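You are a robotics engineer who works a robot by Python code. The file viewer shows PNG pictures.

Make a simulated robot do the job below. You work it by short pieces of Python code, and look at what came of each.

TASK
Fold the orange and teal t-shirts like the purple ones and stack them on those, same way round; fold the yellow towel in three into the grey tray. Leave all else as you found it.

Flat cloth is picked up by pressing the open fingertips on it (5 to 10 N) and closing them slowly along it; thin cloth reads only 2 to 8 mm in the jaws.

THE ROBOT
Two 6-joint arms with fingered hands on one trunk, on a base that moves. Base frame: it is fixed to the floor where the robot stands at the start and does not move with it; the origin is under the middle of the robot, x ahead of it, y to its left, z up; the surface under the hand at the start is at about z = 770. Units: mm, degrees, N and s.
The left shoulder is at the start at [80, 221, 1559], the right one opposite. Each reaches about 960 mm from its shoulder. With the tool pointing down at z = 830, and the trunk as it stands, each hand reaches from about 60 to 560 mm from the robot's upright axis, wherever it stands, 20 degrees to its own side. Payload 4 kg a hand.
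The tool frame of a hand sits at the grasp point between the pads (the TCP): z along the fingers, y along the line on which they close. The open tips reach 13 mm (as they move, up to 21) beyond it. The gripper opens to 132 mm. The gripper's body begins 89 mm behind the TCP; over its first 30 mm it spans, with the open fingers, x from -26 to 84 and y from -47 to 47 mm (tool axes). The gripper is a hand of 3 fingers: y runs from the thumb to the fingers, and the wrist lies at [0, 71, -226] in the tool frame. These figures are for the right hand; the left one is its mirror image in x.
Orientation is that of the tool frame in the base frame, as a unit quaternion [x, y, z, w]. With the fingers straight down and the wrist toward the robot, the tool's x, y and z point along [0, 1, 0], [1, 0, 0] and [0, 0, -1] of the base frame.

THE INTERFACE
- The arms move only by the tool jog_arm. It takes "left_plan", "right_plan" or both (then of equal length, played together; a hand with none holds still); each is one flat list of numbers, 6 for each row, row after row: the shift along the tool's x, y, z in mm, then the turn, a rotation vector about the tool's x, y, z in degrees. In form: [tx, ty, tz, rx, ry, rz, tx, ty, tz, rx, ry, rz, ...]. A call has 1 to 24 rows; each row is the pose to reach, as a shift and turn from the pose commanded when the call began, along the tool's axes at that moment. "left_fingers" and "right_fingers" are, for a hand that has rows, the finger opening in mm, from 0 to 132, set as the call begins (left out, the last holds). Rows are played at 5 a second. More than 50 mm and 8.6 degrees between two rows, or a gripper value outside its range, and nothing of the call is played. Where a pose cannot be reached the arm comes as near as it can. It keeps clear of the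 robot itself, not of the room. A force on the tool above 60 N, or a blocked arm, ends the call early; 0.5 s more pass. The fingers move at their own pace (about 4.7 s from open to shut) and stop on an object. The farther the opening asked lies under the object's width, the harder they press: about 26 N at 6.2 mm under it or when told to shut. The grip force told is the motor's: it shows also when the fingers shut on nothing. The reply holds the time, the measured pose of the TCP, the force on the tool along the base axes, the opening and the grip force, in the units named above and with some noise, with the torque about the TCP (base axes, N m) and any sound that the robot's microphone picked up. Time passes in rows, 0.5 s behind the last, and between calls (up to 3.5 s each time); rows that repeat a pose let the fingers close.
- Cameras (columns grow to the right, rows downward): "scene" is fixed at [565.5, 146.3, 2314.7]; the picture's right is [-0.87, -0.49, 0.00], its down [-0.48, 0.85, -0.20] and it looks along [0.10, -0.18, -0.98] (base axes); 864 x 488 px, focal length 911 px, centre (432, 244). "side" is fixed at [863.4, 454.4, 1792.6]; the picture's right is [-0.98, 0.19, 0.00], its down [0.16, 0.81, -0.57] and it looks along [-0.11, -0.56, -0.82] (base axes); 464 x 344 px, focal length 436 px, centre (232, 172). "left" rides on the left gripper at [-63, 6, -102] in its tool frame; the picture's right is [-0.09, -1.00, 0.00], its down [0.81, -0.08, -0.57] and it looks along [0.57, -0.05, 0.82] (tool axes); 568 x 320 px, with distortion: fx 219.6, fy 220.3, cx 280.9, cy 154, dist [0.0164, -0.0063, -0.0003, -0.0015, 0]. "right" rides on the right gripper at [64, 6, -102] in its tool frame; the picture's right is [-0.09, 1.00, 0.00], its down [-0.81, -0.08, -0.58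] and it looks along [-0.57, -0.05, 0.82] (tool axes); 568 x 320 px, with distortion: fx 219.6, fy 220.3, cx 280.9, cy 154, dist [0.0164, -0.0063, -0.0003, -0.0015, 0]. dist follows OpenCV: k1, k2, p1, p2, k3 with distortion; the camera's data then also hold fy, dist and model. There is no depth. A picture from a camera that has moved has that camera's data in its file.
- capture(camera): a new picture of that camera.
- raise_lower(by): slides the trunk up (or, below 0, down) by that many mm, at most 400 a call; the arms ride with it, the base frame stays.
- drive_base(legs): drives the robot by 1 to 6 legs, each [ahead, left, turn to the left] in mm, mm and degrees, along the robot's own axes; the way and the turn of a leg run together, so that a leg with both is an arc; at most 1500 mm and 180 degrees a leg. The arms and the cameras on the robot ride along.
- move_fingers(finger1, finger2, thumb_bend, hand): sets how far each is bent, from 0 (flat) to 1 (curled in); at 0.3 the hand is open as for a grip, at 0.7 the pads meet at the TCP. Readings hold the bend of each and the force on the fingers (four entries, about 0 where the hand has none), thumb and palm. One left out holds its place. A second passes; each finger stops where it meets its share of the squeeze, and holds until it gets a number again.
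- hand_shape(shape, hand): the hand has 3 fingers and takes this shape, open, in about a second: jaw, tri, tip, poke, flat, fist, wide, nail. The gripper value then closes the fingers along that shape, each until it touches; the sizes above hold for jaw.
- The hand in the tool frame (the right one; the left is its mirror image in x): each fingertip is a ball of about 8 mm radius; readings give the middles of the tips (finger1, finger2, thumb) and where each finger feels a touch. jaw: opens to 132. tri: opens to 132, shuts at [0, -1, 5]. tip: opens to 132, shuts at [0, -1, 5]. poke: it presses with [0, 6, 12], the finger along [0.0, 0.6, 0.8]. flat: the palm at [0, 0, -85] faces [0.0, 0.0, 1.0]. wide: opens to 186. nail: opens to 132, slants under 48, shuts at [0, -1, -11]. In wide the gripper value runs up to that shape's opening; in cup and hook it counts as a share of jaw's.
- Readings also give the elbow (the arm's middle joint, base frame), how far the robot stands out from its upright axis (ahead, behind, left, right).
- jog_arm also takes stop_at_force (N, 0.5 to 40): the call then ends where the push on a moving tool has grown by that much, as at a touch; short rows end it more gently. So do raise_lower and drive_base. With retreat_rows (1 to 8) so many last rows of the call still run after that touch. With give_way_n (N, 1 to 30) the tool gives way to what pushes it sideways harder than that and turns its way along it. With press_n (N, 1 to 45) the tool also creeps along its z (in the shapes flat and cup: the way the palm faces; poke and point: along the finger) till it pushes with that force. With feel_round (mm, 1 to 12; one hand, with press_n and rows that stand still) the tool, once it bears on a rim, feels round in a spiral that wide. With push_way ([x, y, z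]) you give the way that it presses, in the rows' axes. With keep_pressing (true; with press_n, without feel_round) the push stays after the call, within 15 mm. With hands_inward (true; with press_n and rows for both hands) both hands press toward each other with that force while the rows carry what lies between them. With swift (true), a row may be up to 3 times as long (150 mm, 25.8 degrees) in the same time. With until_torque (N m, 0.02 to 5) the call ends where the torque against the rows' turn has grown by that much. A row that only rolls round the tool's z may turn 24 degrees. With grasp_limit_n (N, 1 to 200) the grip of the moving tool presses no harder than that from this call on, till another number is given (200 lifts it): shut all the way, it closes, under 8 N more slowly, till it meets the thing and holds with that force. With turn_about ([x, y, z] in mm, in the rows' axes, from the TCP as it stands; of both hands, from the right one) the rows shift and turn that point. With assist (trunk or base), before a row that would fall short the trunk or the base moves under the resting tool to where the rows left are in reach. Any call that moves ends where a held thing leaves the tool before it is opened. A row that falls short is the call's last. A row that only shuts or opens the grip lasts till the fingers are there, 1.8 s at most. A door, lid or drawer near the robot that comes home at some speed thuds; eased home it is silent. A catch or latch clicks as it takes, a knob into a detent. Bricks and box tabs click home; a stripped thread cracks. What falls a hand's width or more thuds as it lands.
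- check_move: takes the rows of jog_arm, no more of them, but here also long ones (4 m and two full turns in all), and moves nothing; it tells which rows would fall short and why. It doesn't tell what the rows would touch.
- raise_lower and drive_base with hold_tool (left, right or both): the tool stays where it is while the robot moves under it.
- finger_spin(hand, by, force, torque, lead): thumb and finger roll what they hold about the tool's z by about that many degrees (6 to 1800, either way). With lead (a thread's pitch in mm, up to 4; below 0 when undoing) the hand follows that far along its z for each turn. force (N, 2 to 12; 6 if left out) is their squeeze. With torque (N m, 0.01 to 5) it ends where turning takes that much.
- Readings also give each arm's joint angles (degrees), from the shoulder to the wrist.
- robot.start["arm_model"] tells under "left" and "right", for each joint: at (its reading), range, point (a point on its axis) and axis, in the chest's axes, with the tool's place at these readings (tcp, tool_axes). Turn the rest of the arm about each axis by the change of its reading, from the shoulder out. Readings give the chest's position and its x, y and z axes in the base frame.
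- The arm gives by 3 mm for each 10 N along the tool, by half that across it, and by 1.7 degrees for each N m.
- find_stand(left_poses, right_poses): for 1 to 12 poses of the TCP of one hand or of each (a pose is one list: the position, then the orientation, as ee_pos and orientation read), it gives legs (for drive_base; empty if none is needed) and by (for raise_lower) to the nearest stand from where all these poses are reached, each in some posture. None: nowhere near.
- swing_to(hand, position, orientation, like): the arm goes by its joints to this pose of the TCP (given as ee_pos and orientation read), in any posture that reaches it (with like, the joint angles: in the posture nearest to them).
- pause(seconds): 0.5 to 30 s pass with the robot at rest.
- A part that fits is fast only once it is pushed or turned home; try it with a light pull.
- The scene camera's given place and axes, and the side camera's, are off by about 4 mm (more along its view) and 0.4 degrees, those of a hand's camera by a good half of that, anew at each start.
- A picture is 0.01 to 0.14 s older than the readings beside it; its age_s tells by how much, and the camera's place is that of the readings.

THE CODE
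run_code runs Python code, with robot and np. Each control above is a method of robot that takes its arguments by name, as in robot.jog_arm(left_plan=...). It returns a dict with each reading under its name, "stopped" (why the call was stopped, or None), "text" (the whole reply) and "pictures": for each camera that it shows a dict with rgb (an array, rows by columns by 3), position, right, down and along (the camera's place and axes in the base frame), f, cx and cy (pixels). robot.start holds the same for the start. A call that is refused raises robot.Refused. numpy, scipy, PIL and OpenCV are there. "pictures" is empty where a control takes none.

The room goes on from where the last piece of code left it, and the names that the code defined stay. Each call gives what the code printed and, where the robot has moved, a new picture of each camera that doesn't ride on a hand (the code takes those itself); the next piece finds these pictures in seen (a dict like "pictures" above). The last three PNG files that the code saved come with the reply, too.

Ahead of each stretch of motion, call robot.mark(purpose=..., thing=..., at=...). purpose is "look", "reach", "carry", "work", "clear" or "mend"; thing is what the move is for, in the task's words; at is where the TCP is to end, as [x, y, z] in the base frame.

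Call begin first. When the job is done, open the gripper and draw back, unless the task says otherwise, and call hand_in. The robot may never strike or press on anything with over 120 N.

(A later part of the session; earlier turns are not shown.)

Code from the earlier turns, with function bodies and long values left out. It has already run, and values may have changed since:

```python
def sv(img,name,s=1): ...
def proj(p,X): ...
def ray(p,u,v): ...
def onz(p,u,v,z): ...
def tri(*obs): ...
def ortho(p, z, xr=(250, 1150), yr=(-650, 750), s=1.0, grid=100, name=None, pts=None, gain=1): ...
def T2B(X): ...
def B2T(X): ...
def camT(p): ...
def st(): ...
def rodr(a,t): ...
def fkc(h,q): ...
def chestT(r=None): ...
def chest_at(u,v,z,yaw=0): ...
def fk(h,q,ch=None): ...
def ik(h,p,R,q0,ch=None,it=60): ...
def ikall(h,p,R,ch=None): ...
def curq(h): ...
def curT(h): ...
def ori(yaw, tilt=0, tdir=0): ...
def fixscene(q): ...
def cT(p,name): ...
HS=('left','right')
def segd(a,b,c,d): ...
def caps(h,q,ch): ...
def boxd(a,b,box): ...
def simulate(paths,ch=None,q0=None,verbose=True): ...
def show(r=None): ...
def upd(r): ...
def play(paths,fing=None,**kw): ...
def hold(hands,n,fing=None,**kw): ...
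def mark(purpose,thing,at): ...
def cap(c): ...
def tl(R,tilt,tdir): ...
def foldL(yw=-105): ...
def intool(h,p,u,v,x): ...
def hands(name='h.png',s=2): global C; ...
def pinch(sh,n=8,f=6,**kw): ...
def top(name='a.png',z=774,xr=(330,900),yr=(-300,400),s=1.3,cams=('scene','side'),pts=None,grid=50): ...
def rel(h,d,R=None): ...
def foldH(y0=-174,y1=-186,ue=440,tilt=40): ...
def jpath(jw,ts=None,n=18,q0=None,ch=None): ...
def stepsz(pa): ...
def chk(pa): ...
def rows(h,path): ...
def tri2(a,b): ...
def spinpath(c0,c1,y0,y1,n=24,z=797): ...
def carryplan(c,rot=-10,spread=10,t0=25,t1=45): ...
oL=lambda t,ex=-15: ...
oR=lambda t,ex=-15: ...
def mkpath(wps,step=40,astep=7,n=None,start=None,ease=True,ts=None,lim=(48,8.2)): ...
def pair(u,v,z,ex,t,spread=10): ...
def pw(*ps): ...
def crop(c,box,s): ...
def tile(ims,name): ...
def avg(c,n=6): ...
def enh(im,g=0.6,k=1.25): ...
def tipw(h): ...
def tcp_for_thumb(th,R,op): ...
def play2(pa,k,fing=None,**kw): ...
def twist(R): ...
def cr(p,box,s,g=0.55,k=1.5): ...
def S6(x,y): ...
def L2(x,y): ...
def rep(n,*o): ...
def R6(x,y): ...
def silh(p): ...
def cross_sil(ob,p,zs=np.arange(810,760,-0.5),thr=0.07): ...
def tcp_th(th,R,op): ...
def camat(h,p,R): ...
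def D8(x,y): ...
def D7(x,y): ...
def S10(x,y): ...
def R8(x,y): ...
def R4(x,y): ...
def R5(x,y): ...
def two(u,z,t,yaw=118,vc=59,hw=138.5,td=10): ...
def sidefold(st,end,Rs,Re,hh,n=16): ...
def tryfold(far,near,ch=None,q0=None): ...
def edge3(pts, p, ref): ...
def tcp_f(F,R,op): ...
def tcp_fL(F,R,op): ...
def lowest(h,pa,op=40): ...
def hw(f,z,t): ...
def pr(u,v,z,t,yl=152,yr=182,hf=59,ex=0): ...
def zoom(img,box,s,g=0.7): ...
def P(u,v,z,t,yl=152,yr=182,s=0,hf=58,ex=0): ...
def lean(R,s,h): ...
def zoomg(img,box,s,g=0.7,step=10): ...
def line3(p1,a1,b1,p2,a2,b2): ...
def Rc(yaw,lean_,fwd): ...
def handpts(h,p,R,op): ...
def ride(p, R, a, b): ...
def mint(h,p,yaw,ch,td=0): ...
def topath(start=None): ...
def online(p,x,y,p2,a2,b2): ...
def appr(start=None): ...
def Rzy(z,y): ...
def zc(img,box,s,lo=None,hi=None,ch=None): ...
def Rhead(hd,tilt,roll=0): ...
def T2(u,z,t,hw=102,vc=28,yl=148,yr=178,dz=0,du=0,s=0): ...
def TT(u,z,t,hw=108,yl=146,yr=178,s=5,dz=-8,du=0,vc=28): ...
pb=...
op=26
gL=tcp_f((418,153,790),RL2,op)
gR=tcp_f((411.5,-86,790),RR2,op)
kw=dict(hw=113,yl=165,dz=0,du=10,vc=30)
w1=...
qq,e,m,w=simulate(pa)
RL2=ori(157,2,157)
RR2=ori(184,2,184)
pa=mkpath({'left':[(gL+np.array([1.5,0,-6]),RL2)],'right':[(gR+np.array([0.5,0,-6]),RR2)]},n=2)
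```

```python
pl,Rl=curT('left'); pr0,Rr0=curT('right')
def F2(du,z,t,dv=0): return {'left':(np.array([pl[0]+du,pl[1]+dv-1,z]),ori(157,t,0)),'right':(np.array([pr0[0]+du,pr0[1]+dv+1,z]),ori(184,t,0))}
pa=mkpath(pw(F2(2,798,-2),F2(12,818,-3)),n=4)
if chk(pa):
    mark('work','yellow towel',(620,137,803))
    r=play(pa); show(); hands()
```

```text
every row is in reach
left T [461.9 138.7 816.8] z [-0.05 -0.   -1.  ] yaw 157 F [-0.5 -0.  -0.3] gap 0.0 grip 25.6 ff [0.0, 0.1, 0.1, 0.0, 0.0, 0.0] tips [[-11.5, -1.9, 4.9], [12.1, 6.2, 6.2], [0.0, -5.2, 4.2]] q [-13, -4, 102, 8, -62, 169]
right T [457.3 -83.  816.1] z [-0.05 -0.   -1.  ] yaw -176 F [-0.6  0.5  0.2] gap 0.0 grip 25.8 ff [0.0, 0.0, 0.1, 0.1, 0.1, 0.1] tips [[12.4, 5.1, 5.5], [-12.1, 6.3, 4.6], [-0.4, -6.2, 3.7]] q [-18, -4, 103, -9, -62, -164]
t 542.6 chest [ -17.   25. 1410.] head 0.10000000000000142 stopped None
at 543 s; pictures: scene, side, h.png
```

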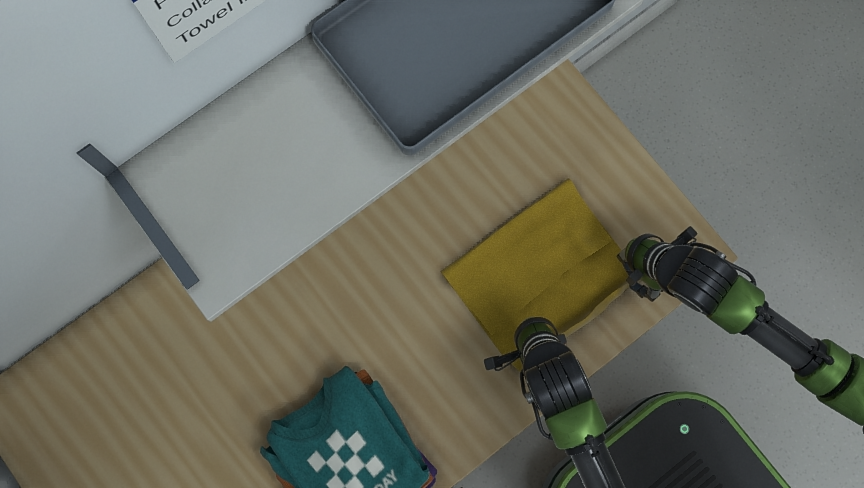

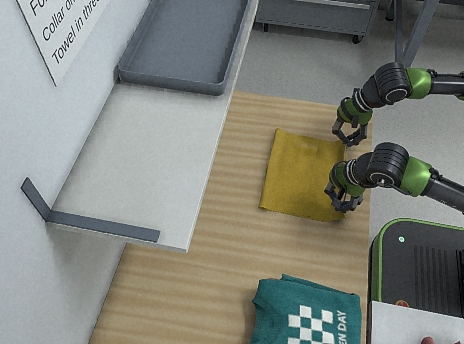

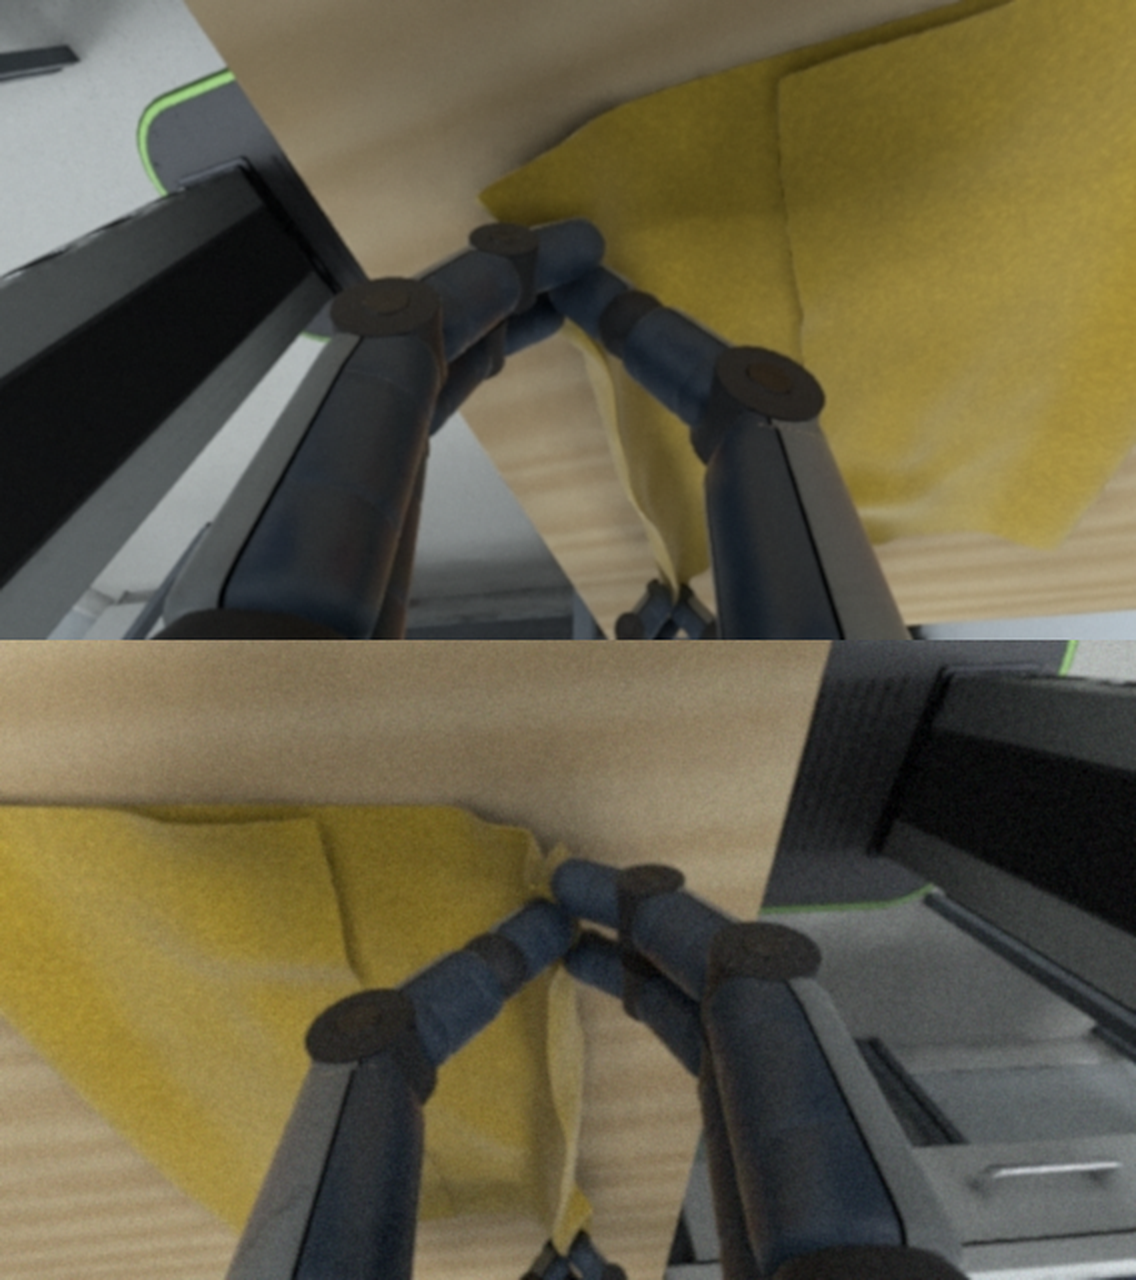

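```python
def F3(ul,ur,zl,zr,t,vl=134,vr=-88,yl=158): return {'left':(np.array([ul,vl,zl],float),ori(yl,t,0)),'right':(np.array([ur,vr,zr],float),ori(184,t,0))}
pa=mkpath(pw(F3(492,488,853,846,-5,138,-84),F3(545,540,866,856,-8,137,-86),F3(598,590,846,838,-13,135,-87,160),F3(634,624,808,806,-17,134,-88,162)),step=20,astep=4)
qq,e,m,w=simulate(pa)
if max(e.values())<1 and chk(pa):
    r=play(pa); show(); hands(); top('a.png',z=780,xr=(450,760),yr=(-200,260),s=1.7)
```

```text
rows 13 ikerr {'left': 0.2, 'right': 2.6} margin {'left': (2, 5, 2), 'right': (0, 5, 8)} jump {'left': 8, 'right': 7} clear {} qend {'left': [-9, 36, 46, 9, -59, 169], 'right': [-10, 33, 50, -2, -61, -172]}
at 543 s; pictures: none, as the robot has not moved
```

```python
def F3(ul,ur,zl,zr,t,vl=134,vr=-88,yl=155,yr=180): return {'left':(np.array([ul,vl,zl],float),ori(yl,t,0)),'right':(np.array([ur,vr,zr],float),ori(yr,t,0))}
pa=mkpath(pw(F3(492,488,853,846,-5,138,-84,156,182),F3(545,540,866,856,-8,137,-86,156,181),F3(598,590,846,838,-13,135,-87,157,180),F3(634,624,808,806,-17,134,-88,158,179)),step=20,astep=4)
qq,e,m,w=simulate(pa)
if max(e.values())<1 and chk(pa):
    r=play(pa); show(); hands(); top('a.png',z=780,xr=(450,760),yr=(-200,260),s=1.7)
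```

```text
rows 13 ikerr {'left': 0.2, 'right': 0.3} margin {'left': (4, 5, 0), 'right': (5, 5, 5)} jump {'left': 8, 'right': 7} clear {} qend {'left': [-8, 36, 45, 13, -59, 164], 'right': [-11, 34, 50, -6, -61, -166]}
every row is in reach
left T [634.5 134.5 808.1] z [-0.29  0.01 -0.96] yaw 157 F [-0.7  0.6  0.3] gap 0.0 grip 26.8 ff [0.0, 0.1, 0.0, 0.0, 0.0, 0.0] tips [[-11.5, -1.9, 4.9], [12.1, 6.2, 6.2], [-0.2, -3.7, 2.7]] q [-9, 35, 49, 12, -61, 165]
right T [624.5 -88.  806.3] z [-0.29  0.   -0.96] yaw 179 F [-0.6  0.2  1. ] gap 0.0 grip 26.2 ff [0.0, 0.0, 0.0, 0.0, 0.0, 0.1] tips [[12.4, 5.1, 5.5], [-12.0, 5.2, 5.5], [-0.4, -6.2, 3.7]] q [-11, 32, 53, -5, -62, -166]
t 548.4 chest [ -14.   25. 1410.] head 0.10000000000000142 stopped None
at 549 s; pictures: scene, side, h.png, a.png
```

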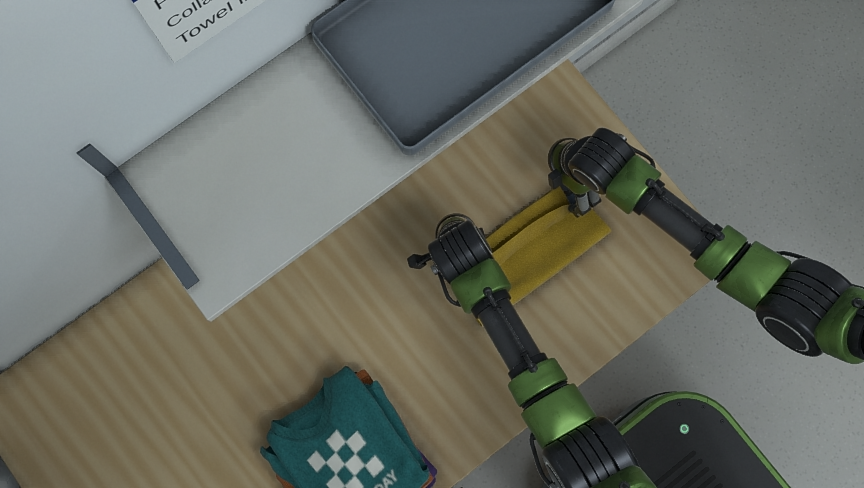

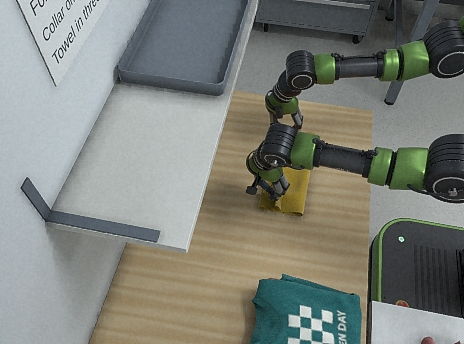

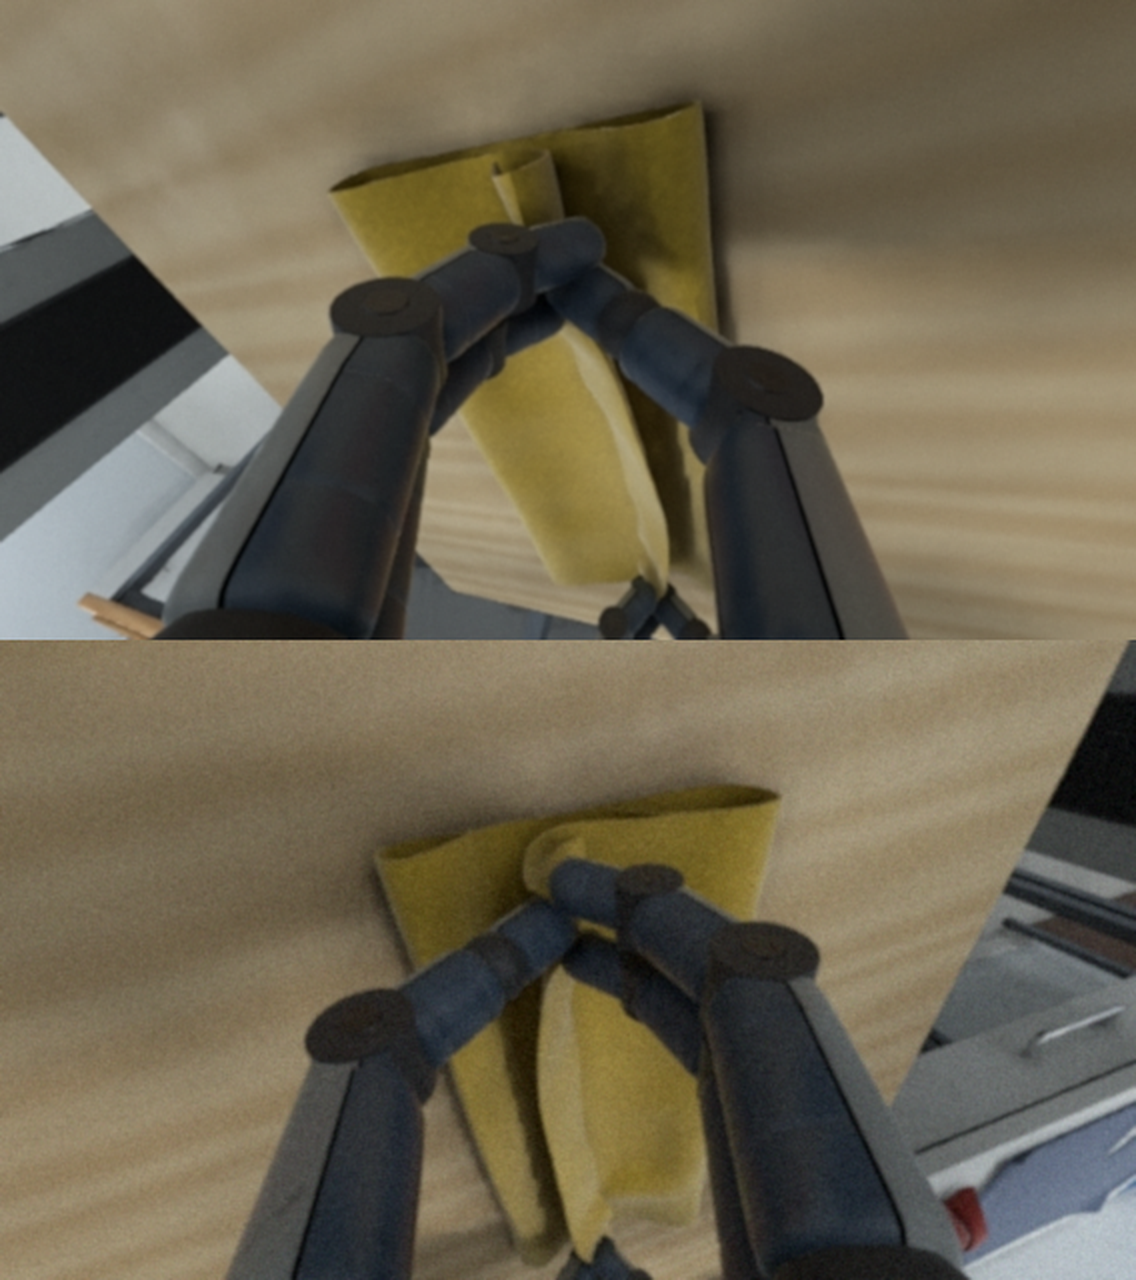

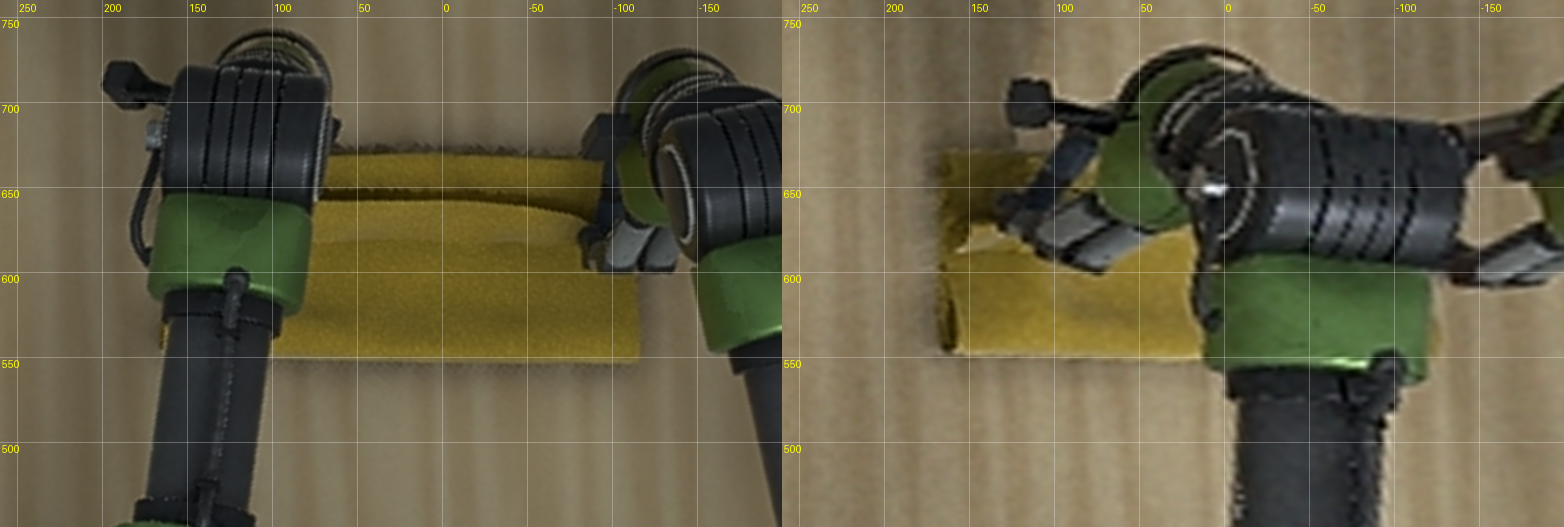

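```python
pa=mkpath(pw(F3(621,611,826,824,-16,135,-88,158,179),F3(606,597,826,824,-17,135,-88,158,179),F3(613,604,806,805,-18,135,-88,158,179)),n=7)
qq,e,m,w=simulate(pa)
if max(e.values())<1 and chk(pa):
    r=play(pa); show(); hands(); top('a.png',z=780,xr=(450,760),yr=(-200,260),s=1.7)
```

```text
rows 7 ikerr {'left': 0.3, 'right': 0.2} margin {'left': (5, 5, 3), 'right': (5, 5, 0)} jump {'left': 5, 'right': 4} clear {} qend {'left': [-9, 32, 53, 12, -64, 166], 'right': [-11, 29, 57, -5, -65, -166]}
every row is in reach
left T [612.7 134.9 806.1] z [-0.3  -0.   -0.95] yaw 157 F [-1.2  0.8  0.7] gap 0.0 grip 25.6 ff [0.1, 0.0, 0.0, 0.0, 0.0, 0.0] tips [[-11.5, -1.9, 4.9], [12.1, 4.3, 5.8], [-0.2, -3.7, 2.7]] q [-9, 30, 56, 12, -64, 166]
right T [604.  -87.5 804.7] z [-0.31 -0.   -0.95] yaw 179 F [-0.7 -0.2  1.3] gap 0.0 grip 25.5 ff [0.0, 0.0, 0.0, 0.0, 0.0, 0.0] tips [[12.4, 5.1, 5.5], [-12.0, 5.2, 5.5], [-0.4, -6.2, 3.7]] q [-11, 29, 58, -6, -66, -166]
t 550.7 chest [ -14.   25. 1410.] head 0.10000000000000142 stopped None
at 551 s; pictures: scene, side, h.png, a.png
```

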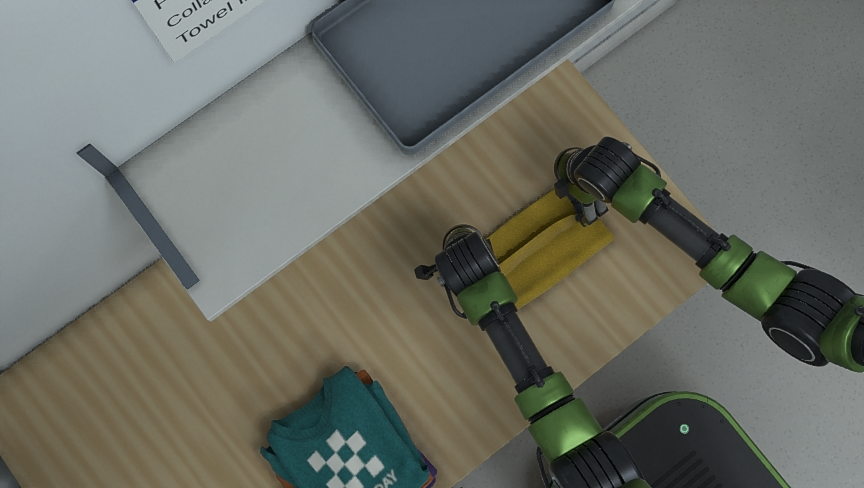

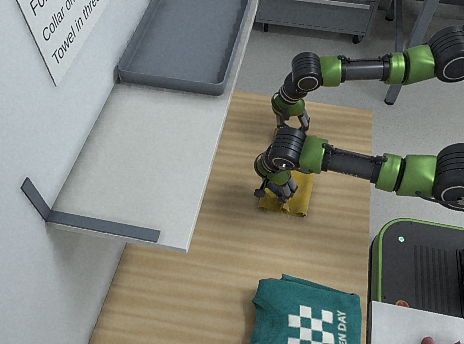

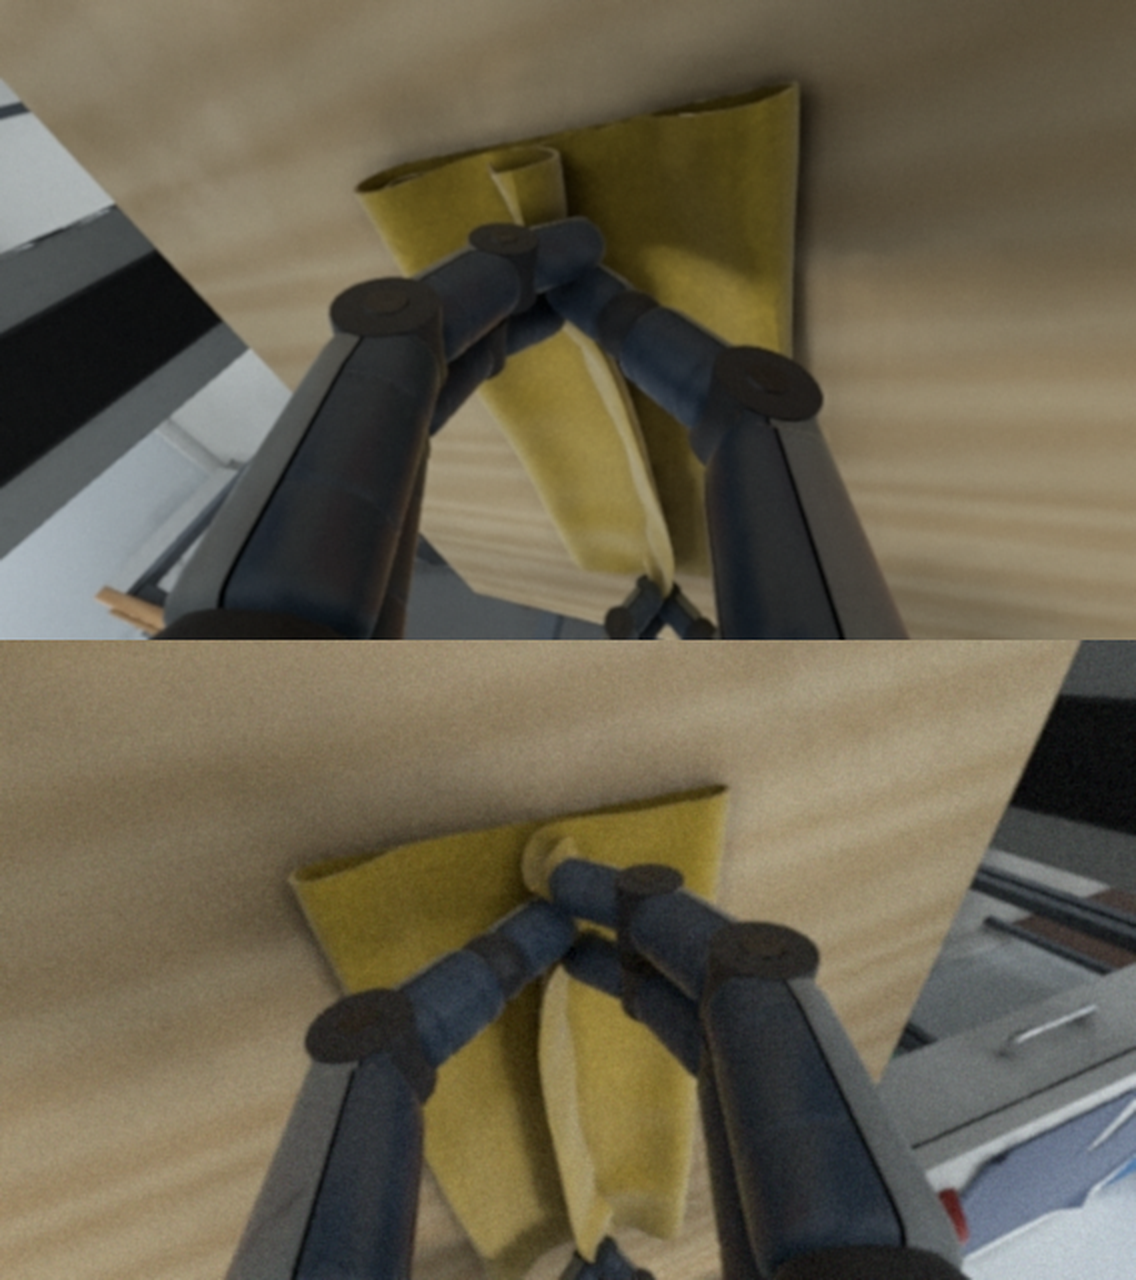

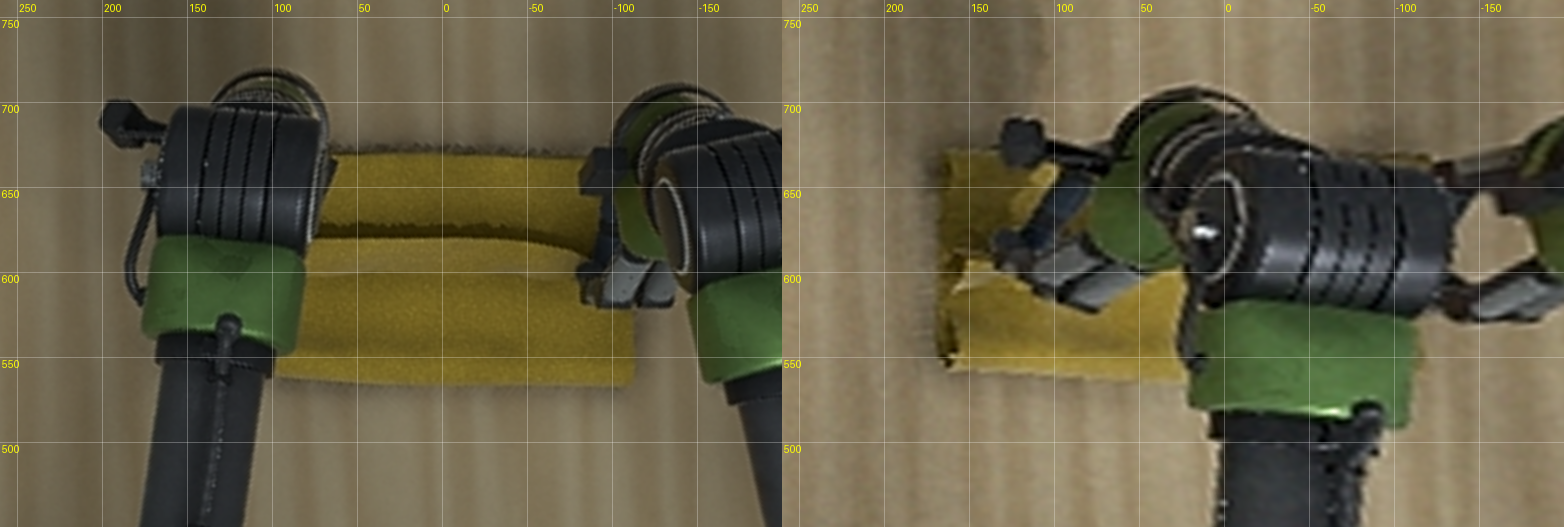

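```python
pa=mkpath(pw(F3(618,611,805,804,-18,135,-88,158,179),F3(626,620,804,803,-18,135,-88,158,179)),n=5)
if chk(pa):
    r=play(pa,fing={'left':34,'right':34}); show(); print(tipw('left'),tipw('right')); hands(); top('a.png',z=780,xr=(450,760),yr=(-200,260),s=1.7)
```

```text
every row is in reach
left T [626.1 134.8 803.2] z [-0.32 -0.   -0.95] yaw 157 F [-1.4  0.8 -0.4] gap 33.0 grip 0.0 ff [0.0, 0.1, 0.0, 0.1, 0.1, 0.0] tips [[-12.1, 24.7, 5.0], [12.2, 25.0, 5.7], [-0.4, -26.1, 4.0]] q [-8, 34, 48, 13, -62, 165]
right T [620.3 -88.  803.3] z [-0.31 -0.   -0.95] yaw 179 F [-1.2  0.2  1.9] gap 33.8 grip 0.0 ff [0.2, 0.0, 0.0, 0.1, 0.1, 0.0] tips [[12.1, 24.9, 5.5], [-11.9, 24.9, 4.9], [-0.4, -25.5, 3.7]] q [-11, 32, 52, -5, -63, -166]
t 556.7 chest [ -14.   25. 1410.] head 0.10000000000000142 stopped None
[[607.2 155.3 804.2]
 [598.  132.9 806.6]
 [647.9 125.2 791.8]] [[594.7 -99.7 805.9]
 [595.3 -75.7 806.3]
 [643.4 -88.1 791.9]]
at 557 s; pictures: scene, side, h.png, a.png
```

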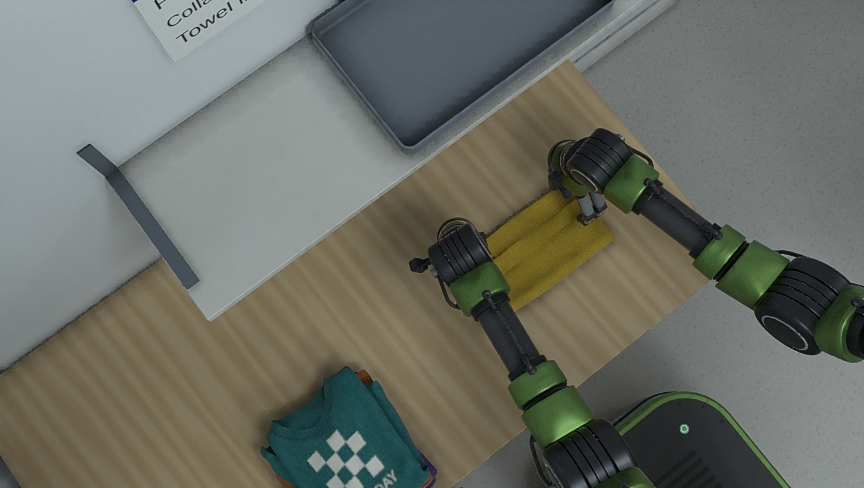

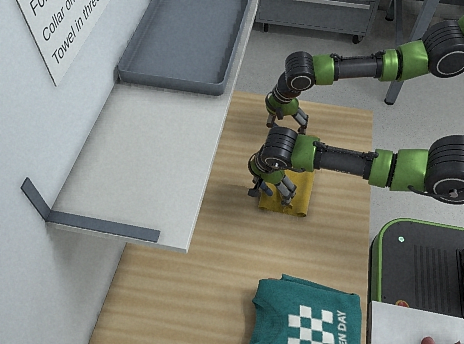

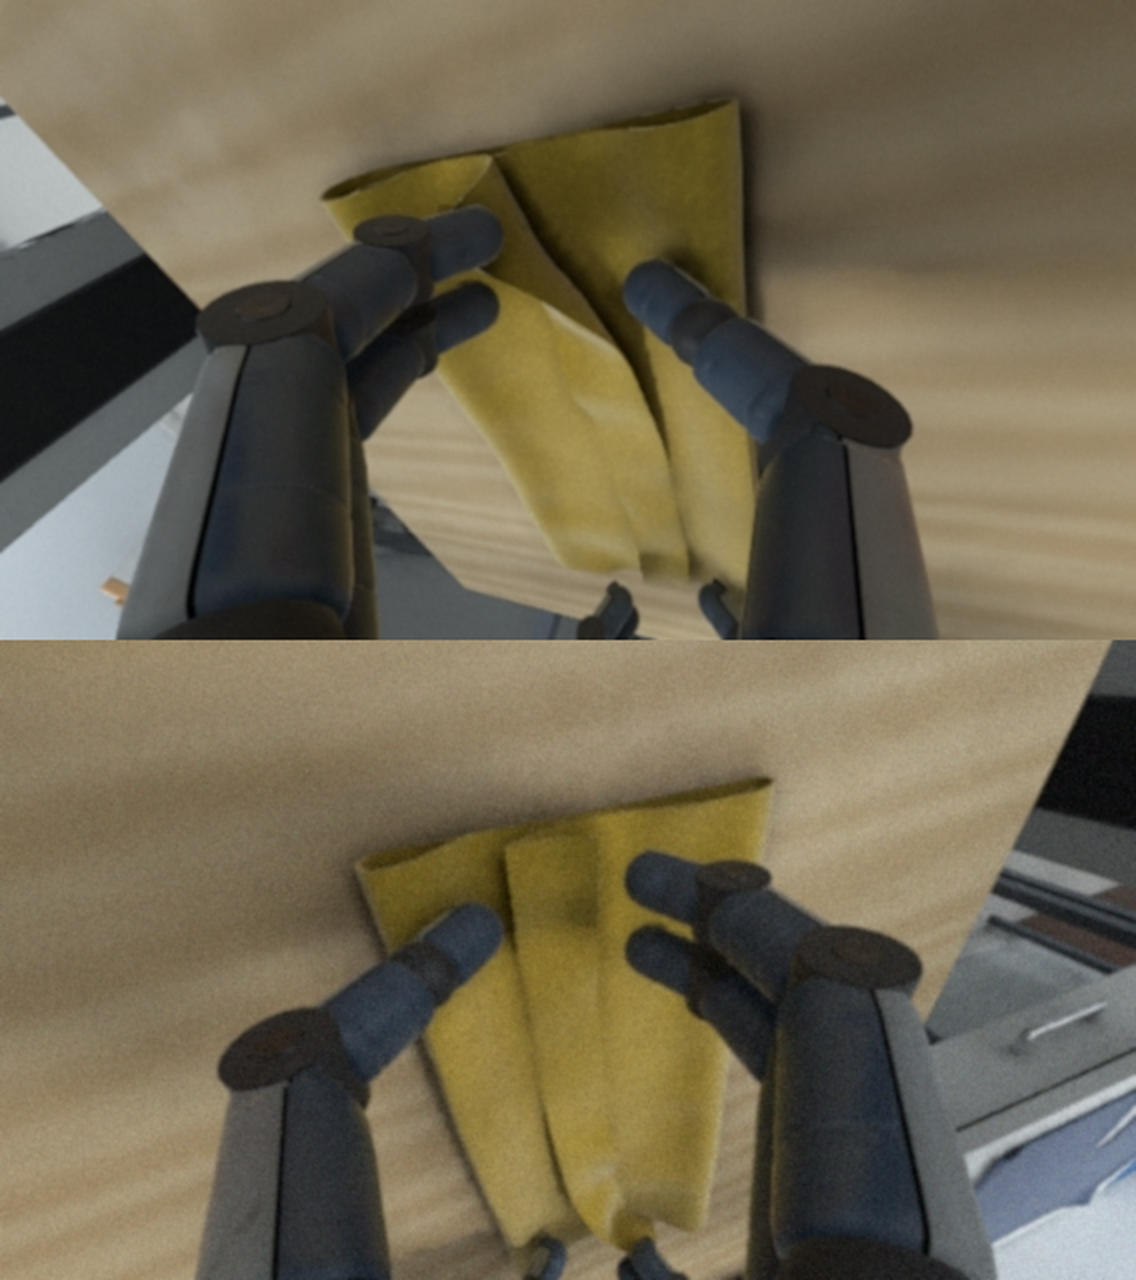

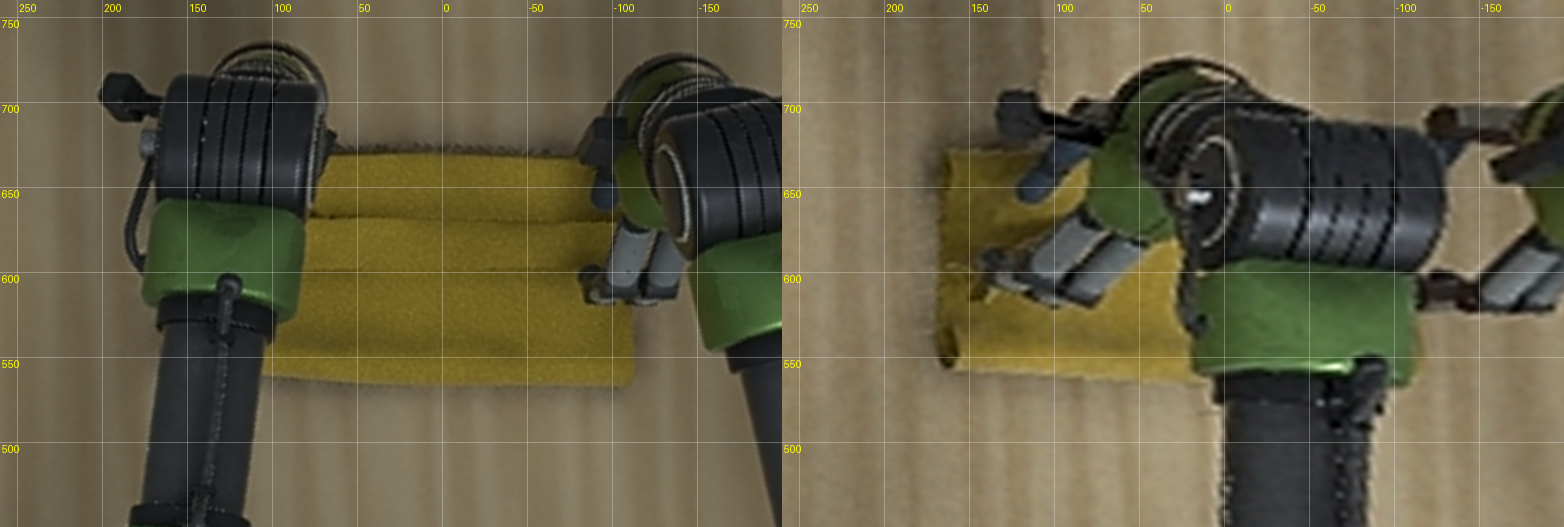

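```python
def PP(u,z,t,vl=128,vr=-80,yl=150,yr=180,s=0):
    d={'left':(np.array([u,vl,z],float),ori(yl,t,0)),'right':(np.array([u,vr,z],float),ori(yr,t,0))}
    return {h:(p,lean(R,s,h)) if s else (p,R) for h,(p,R) in d.items()}
q0={h:curq(h) for h in HS}
for u0,zc in [(-14,1410),(-14,1480),(-80,1410),(-80,1480)]:
  for t,yl,yr,s in [(35,155,180,0),(45,155,180,0),(45,165,185,8),(40,165,185,12)]:
    pa=mkpath(pw(PP(540,800,0,yl=155),PP(365,792,0,yl=150),PP(355,775,t,yl=yl,yr=yr,s=s)),step=30,astep=5)
    qq,e,m,w=simulate(pa,ch=chest_at(u0,25,zc,0),q0=q0,verbose=False)
    print((u0,zc),(t,yl,yr,s),{h:round(e[h],1) for h in HS},m,{h:qq[h].round().astype(int).tolist() for h in HS})
```

```text
(-14, 1410) (35, 155, 180, 0) {'left': 312.9, 'right': 0.3} {'left': (0, 5, 12), 'right': (6, 5, 0)} {'left': [-60, -26, 105, -77, -42, 172], 'right': [-48, -30, 101, -87, -46, -78]}
(-14, 1410) (45, 155, 180, 0) {'left': 372.9, 'right': 0.3} {'left': (0, 5, 13), 'right': (6, 5, 0)} {'left': [-74, -21, 93, -92, -58, 172], 'right': [-54, -29, 94, -102, -56, -63]}
(-14, 1410) (45, 165, 185, 8) {'left': 409.3, 'right': 0.3} {'left': (0, 5, 13), 'right': (6, 5, 0)} {'left': [-74, -22, 97, -91, -58, 172], 'right': [-42, -33, 96, -119, -38, -49]}
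(-14, 1410) (40, 165, 185, 12) {'left': 51.5, 'right': 0.3} {'left': (0, 5, 15), 'right': (6, 5, 0)} {'left': [-27, -34, 101, 33, 14, 149], 'right': [-32, -34, 99, -125, -24, -43]}
(-14, 1480) (35, 155, 180, 0) {'left': 381.6, 'right': 0.2} {'left': (0, 5, 13), 'right': (8, 5, 0)} {'left': [-69, -17, 84, -87, -49, 172], 'right': [-48, -24, 84, -98, -46, -63]}
(-14, 1480) (45, 155, 180, 0) {'left': 447.2, 'right': 0.3} {'left': (0, 5, 13), 'right': (8, 5, 0)} {'left': [-81, -6, 61, -99, -65, 172], 'right': [-54, -23, 76, -109, -59, -50]}
(-14, 1480) (45, 165, 185, 8) {'left': 476.7, 'right': 0.3} {'left': (0, 5, 14), 'right': (8, 5, 0)} {'left': [-80, -9, 68, -97, -65, 172], 'right': [-42, -26, 77, -130, -44, -35]}
(-14, 1480) (40, 165, 185, 12) {'left': 0.3, 'right': 0.2} {'left': (8, 5, 8), 'right': (8, 5, 0)} {'left': [-27, -28, 84, 19, 23, 164], 'right': [-32, -27, 82, -140, -31, -26]}
(-80, 1410) (35, 155, 180, 0) {'left': 262.4, 'right': 3.2} {'left': (0, 5, 15), 'right': (7, 5, 0)} {'left': [-40, -22, 102, -69, -24, 172], 'right': [-34, -23, 97, -87, -33, -84]}
(-80, 1410) (45, 155, 180, 0) {'left': 374.0, 'right': 416.7} {'left': (0, 5, 15), 'right': (0, 5, 1)} {'left': [-59, -18, 90, -97, -43, 172], 'right': [-59, -10, 88, -91, -59, 172]}
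(-80, 1410) (45, 165, 185, 8) {'left': 89.6, 'right': 1153.5} {'left': (0, 5, 17), 'right': (0, 1, 2)} {'left': [-24, -26, 93, 27, 17, 150], 'right': [-54, 124, 2, -87, -82, 172]}
(-80, 1410) (40, 165, 185, 12) {'left': 11.5, 'right': 1099.7} {'left': (0, 3, 19), 'right': (0, 1, 2)} {'left': [-17, -26, 96, 164, -8, 13], 'right': [-54, 124, 2, -94, -81, 172]}
(-80, 1480) (35, 155, 180, 0) {'left': 373.0, 'right': 40.3} {'left': (0, 5, 15), 'right': (6, 5, 0)} {'left': [-54, -13, 81, -91, -35, 172], 'right': [-34, -18, 80, -105, -34, -62]}
(-80, 1480) (45, 155, 180, 0) {'left': 480.3, 'right': 40.3} {'left': (0, 5, 15), 'right': (6, 5, 0)} {'left': [-70, 2, 46, -110, -58, 172], 'right': [-38, -17, 72, -121, -46, -45]}
(-80, 1480) (45, 165, 185, 8) {'left': 49.0, 'right': 40.2} {'left': (0, 5, 16), 'right': (6, 5, 0)} {'left': [-24, -19, 75, 17, 28, 161], 'right': [-27, -19, 74, -147, -34, -24]}
(-80, 1480) (40, 165, 185, 12) {'left': 48.9, 'right': 40.1} {'left': (0, 3, 18), 'right': (5, 3, 19)} {'left': [-17, -20, 79, 164, -19, 5], 'right': [-21, -20, 78, -159, -23, -11]}
at 557 s; pictures: none, as the robot has not moved
```

```python
for u0,zc in [(-14,1320),(-60,1320),(-14,1410)]:
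  for dv in (0,50,100):
   for t,yl,yr,s in [(35,150,180,6),(45,150,180,8),(40,160,180,12)]:
    ch=chest_at(u0,25,zc,0)
    st_={h:PP(560,800,0,yl=155)[h] for h in HS}
    qs={h:ik(h,*st_[h],q0[h],ch)[0] for h in HS}
    pa=mkpath(pw(PP(365,792,0,yl=150,vl=128+dv,vr=-80+dv),PP(355,775,t,yl=yl,yr=yr,s=s,vl=128+dv,vr=-80+dv)),step=30,astep=5,start=st_)
    qq,e,m,w=simulate(pa,ch=ch,q0=qs,verbose=False)
    print((u0,zc),dv,(t,yl,yr,s),{h:round(e[h]) for h in HS},m['left'],m['right'],[qq[h].round().astype(int).tolist() for h in HS],w)
```

```text
(-14, 1320) 0 (35, 150, 180, 6) {'left': 17, 'right': 0} (0, 5, 14) (8, 5, 0) [[-27, -38, 122, -8, -14, 172], [-41, -37, 120, -74, -36, -94]] {}
(-14, 1320) 0 (45, 150, 180, 8) {'left': 286, 'right': 0} (0, 5, 15) (8, 5, 0) [[-56, -37, 122, -77, -31, 172], [-45, -38, 114, -100, -39, -68]] {}
(-14, 1320) 0 (40, 160, 180, 12) {'left': 46, 'right': 0} (0, 5, 14) (8, 5, 0) [[-23, -39, 120, -7, -4, 172], [-35, -39, 117, -93, -26, -73]] {}
(-14, 1320) 50 (35, 150, 180, 6) {'left': 0, 'right': 0} (6, 5, 0) (9, 5, 0) [[-6, -40, 123, 54, -22, 110], [-53, -31, 117, -74, -49, -93]] {}
(-14, 1320) 50 (45, 150, 180, 8) {'left': 0, 'right': 0} (6, 5, 0) (9, 5, 0) [[-3, -42, 119, 95, -22, 66], [-58, -33, 112, -92, -51, -74]] {}
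(-14, 1320) 50 (40, 160, 180, 12) {'left': 0, 'right': 0} (6, 5, 0) (9, 5, 0) [[0, -41, 120, 82, -22, 90], [-51, -34, 115, -86, -41, -78]] {}
(-14, 1320) 100 (35, 150, 180, 6) {'left': 0, 'right': 0} (7, 5, 0) (9, 5, 0) [[17, -39, 123, 68, -42, 90], [-61, -25, 113, -73, -57, -93]] {('left', 'pile'): (56, 'cam', 8)}
(-14, 1320) 100 (45, 150, 180, 8) {'left': 0, 'right': 0} (7, 5, 0) (9, 5, 0) [[23, -40, 118, 87, -47, 68], [-65, -26, 108, -89, -59, -78]] {('left', 'pile'): (56, 'cam', 8)}
(-14, 1320) 100 (40, 160, 180, 12) {'left': 0, 'right': 0} (7, 5, 0) (9, 5, 0) [[24, -39, 120, 81, -45, 86], [-60, -28, 112, -83, -50, -81]] {('left', 'pile'): (53, 'cam', 10)}
(-60, 1320) 0 (35, 150, 180, 6) {'left': 0, 'right': 0} (5, 5, 5) (7, 5, 0) [[-20, -31, 119, 13, -18, 154], [-31, -31, 117, -65, -28, -105]] {}
(-60, 1320) 0 (45, 150, 180, 8) {'left': 0, 'right': 0} (6, 5, 2) (7, 5, 0) [[-20, -33, 115, 60, -5, 105], [-33, -33, 112, -101, -27, -70]] {}
(-60, 1320) 0 (40, 160, 180, 12) {'left': 0, 'right': 0} (6, 5, 2) (7, 5, 0) [[-17, -33, 117, 33, -8, 143], [-26, -33, 115, -85, -16, -83]] {}
(-60, 1320) 50 (35, 150, 180, 6) {'left': 0, 'right': 0} (8, 5, 0) (7, 5, 0) [[-4, -32, 120, 49, -26, 115], [-43, -26, 114, -69, -40, -100]] {}
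(-60, 1320) 50 (45, 150, 180, 8) {'left': 0, 'right': 0} (8, 5, 0) (7, 5, 0) [[-2, -35, 116, 84, -23, 77], [-46, -28, 110, -93, -39, -76]] {}
(-60, 1320) 50 (40, 160, 180, 12) {'left': 0, 'right': 0} (8, 5, 0) (7, 5, 0) [[0, -34, 117, 72, -23, 101], [-40, -29, 113, -82, -30, -84]] {}
(-60, 1320) 100 (35, 150, 180, 6) {'left': 0, 'right': 0} (8, 5, 0) (8, 5, 0) [[13, -32, 120, 62, -40, 98], [-52, -21, 111, -70, -49, -98]] {('left', 'pile'): (56, 'cam', 8)}
(-60, 1320) 100 (45, 150, 180, 8) {'left': 0, 'right': 0} (8, 5, 0) (8, 5, 0) [[17, -34, 115, 84, -41, 75], [-55, -23, 106, -89, -48, -80]] {('left', 'pile'): (56, 'cam', 8)}
(-60, 1320) 100 (40, 160, 180, 12) {'left': 0, 'right': 0} (8, 5, 0) (8, 5, 0) [[18, -33, 117, 77, -40, 93], [-50, -24, 109, -81, -40, -85]] {('left', 'pile'): (53, 'cam', 10)}
(-14, 1410) 0 (35, 150, 180, 6) {'left': 40, 'right': 0} (0, 5, 14) (11, 5, 0) [[-25, -33, 105, -9, -1, 172], [-41, -32, 102, -93, -35, -71]] {}
(-14, 1410) 0 (45, 150, 180, 8) {'left': 16, 'right': 0} (0, 5, 14) (11, 5, 0) [[-28, -34, 99, 14, 15, 153], [-45, -32, 95, -114, -43, -49]] {}
(-14, 1410) 0 (40, 160, 180, 12) {'left': 2, 'right': 0} (0, 5, 14) (11, 5, 0) [[-24, -34, 101, 9, 10, 168], [-35, -33, 99, -117, -29, -45]] {}
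(-14, 1410) 50 (35, 150, 180, 6) {'left': 0, 'right': 0} (9, 5, 0) (12, 5, 0) [[-6, -35, 105, 88, -18, 73], [-53, -27, 99, -86, -46, -74]] {}
(-14, 1410) 50 (45, 150, 180, 8) {'left': 0, 'right': 0} (9, 5, 0) (12, 5, 0) [[-3, -36, 100, 123, -26, 36], [-58, -27, 92, -103, -53, -57]] {}
(-14, 1410) 50 (40, 160, 180, 12) {'left': 0, 'right': 0} (9, 5, 0) (12, 5, 0) [[0, -35, 102, 113, -24, 57], [-51, -29, 96, -101, -42, -57]] {}
(-14, 1410) 100 (35, 150, 180, 6) {'left': 0, 'right': 0} (10, 5, 0) (13, 5, 0) [[17, -34, 105, 83, -39, 71], [-61, -21, 95, -83, -54, -76]] {('left', 'pile'): (56, 'cam', 8)}
(-14, 1410) 100 (45, 150, 180, 8) {'left': 0, 'right': 0} (10, 5, 0) (13, 5, 0) [[23, -35, 99, 99, -48, 51], [-65, -21, 89, -98, -60, -61]] {('left', 'pile'): (56, 'cam', 8)}
(-14, 1410) 100 (40, 160, 180, 12) {'left': 0, 'right': 0} (10, 5, 0) (13, 5, 0) [[24, -34, 101, 94, -45, 68], [-60, -23, 93, -94, -50, -62]] {('left', 'pile'): (53, 'cam', 10)}
at 557 s; pictures: none, as the robot has not moved
```

```python
far=pw(PP(540,805,0,yl=155),PP(450,795,0,yl=153,vl=160,vr=-50),PP(358,792,0,yl=152,vl=185,vr=-25),PP(356,785,20,yl=152,vl=185,vr=-25,s=4),PP(350,770,42,yl=156,vl=185,vr=-25,s=8))
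ok=chk(far)
op=34
RLs=ori(155,0,0); RRs=ori(180,0,0)
tL=tcp_th((573,120,789),RLs,op); tR=tcp_th((563,-79,789),RRs,op)
pl,Rl=curT('left'); pr0,Rr0=curT('right')
pa=mkpath({'left':[(pl+np.array([-4,0,20]),ori(156,-13,0)),(tL+np.array([12,0,24]),ori(155,-2,0)),(tL,RLs)],'right':[(pr0+np.array([-4,0,20]),ori(179,-13,0)),(tR+np.array([12,0,24]),ori(180,-2,0)),(tR,RRs)]},step=20,astep=4.5)
qq,e,m,w=simulate(pa)
if ok and max(e.values())<1 and chk(pa):
    mark('reach','yellow towel',tL)
    r=play(pa); r=hold(HS,4,press_n=3.5); show(); print(tipw('left'),tipw('right')); hands(); top('a.png',z=780,xr=(450,760),yr=(-200,260),s=1.7)
```

```text
every row is in reach
 rows 8 ikerr {'left': 0.2, 'right': 0.3} margin {'left': (8, 5, 0), 'right': (6, 5, 0)} jump {'left': 8, 'right': 8} clear {} qend {'left': [-11, 8, 84, 11, -53, 163], 'right': [-16, 6, 86, -13, -54, -160]}
every row is in reach
left T [549.5 130.9 788.4] z [ 0.  0. -1.] yaw 155 F [-0.3  0.3  0.2] gap 33.0 grip 0.0 ff [0.1, 0.0, 0.0, 0.0, 0.0, 0.0] tips [[-12.1, 24.7, 5.0], [12.2, 25.0, 5.7], [-0.4, -26.1, 4.0]] q [-12, 8, 84, 10, -53, 163]
right T [535.9 -78.9 789. ] z [-0.  0. -1.] yaw -180 F [-0.4  0.6  0.3] gap 33.8 grip 0.1 ff [0.0, 0.1, 0.0, 0.0, 0.0, 0.0] tips [[12.1, 24.9, 5.5], [-11.9, 24.9, 4.9], [-0.4, -25.5, 3.7]] q [-16, 6, 86, -12, -54, -160]
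t 560.5 chest [ -16.   25. 1410.] head 0.10000000000000142 stopped None
[[532.1 152.3 783.5]
 [521.7 130.3 782.7]
 [573.4 120.4 784.4]] [[511.  -91.  783.5]
 [511.  -67.  784.2]
 [561.4 -78.4 785.3]]
at 561 s; pictures: scene, side, h.png, a.png
```

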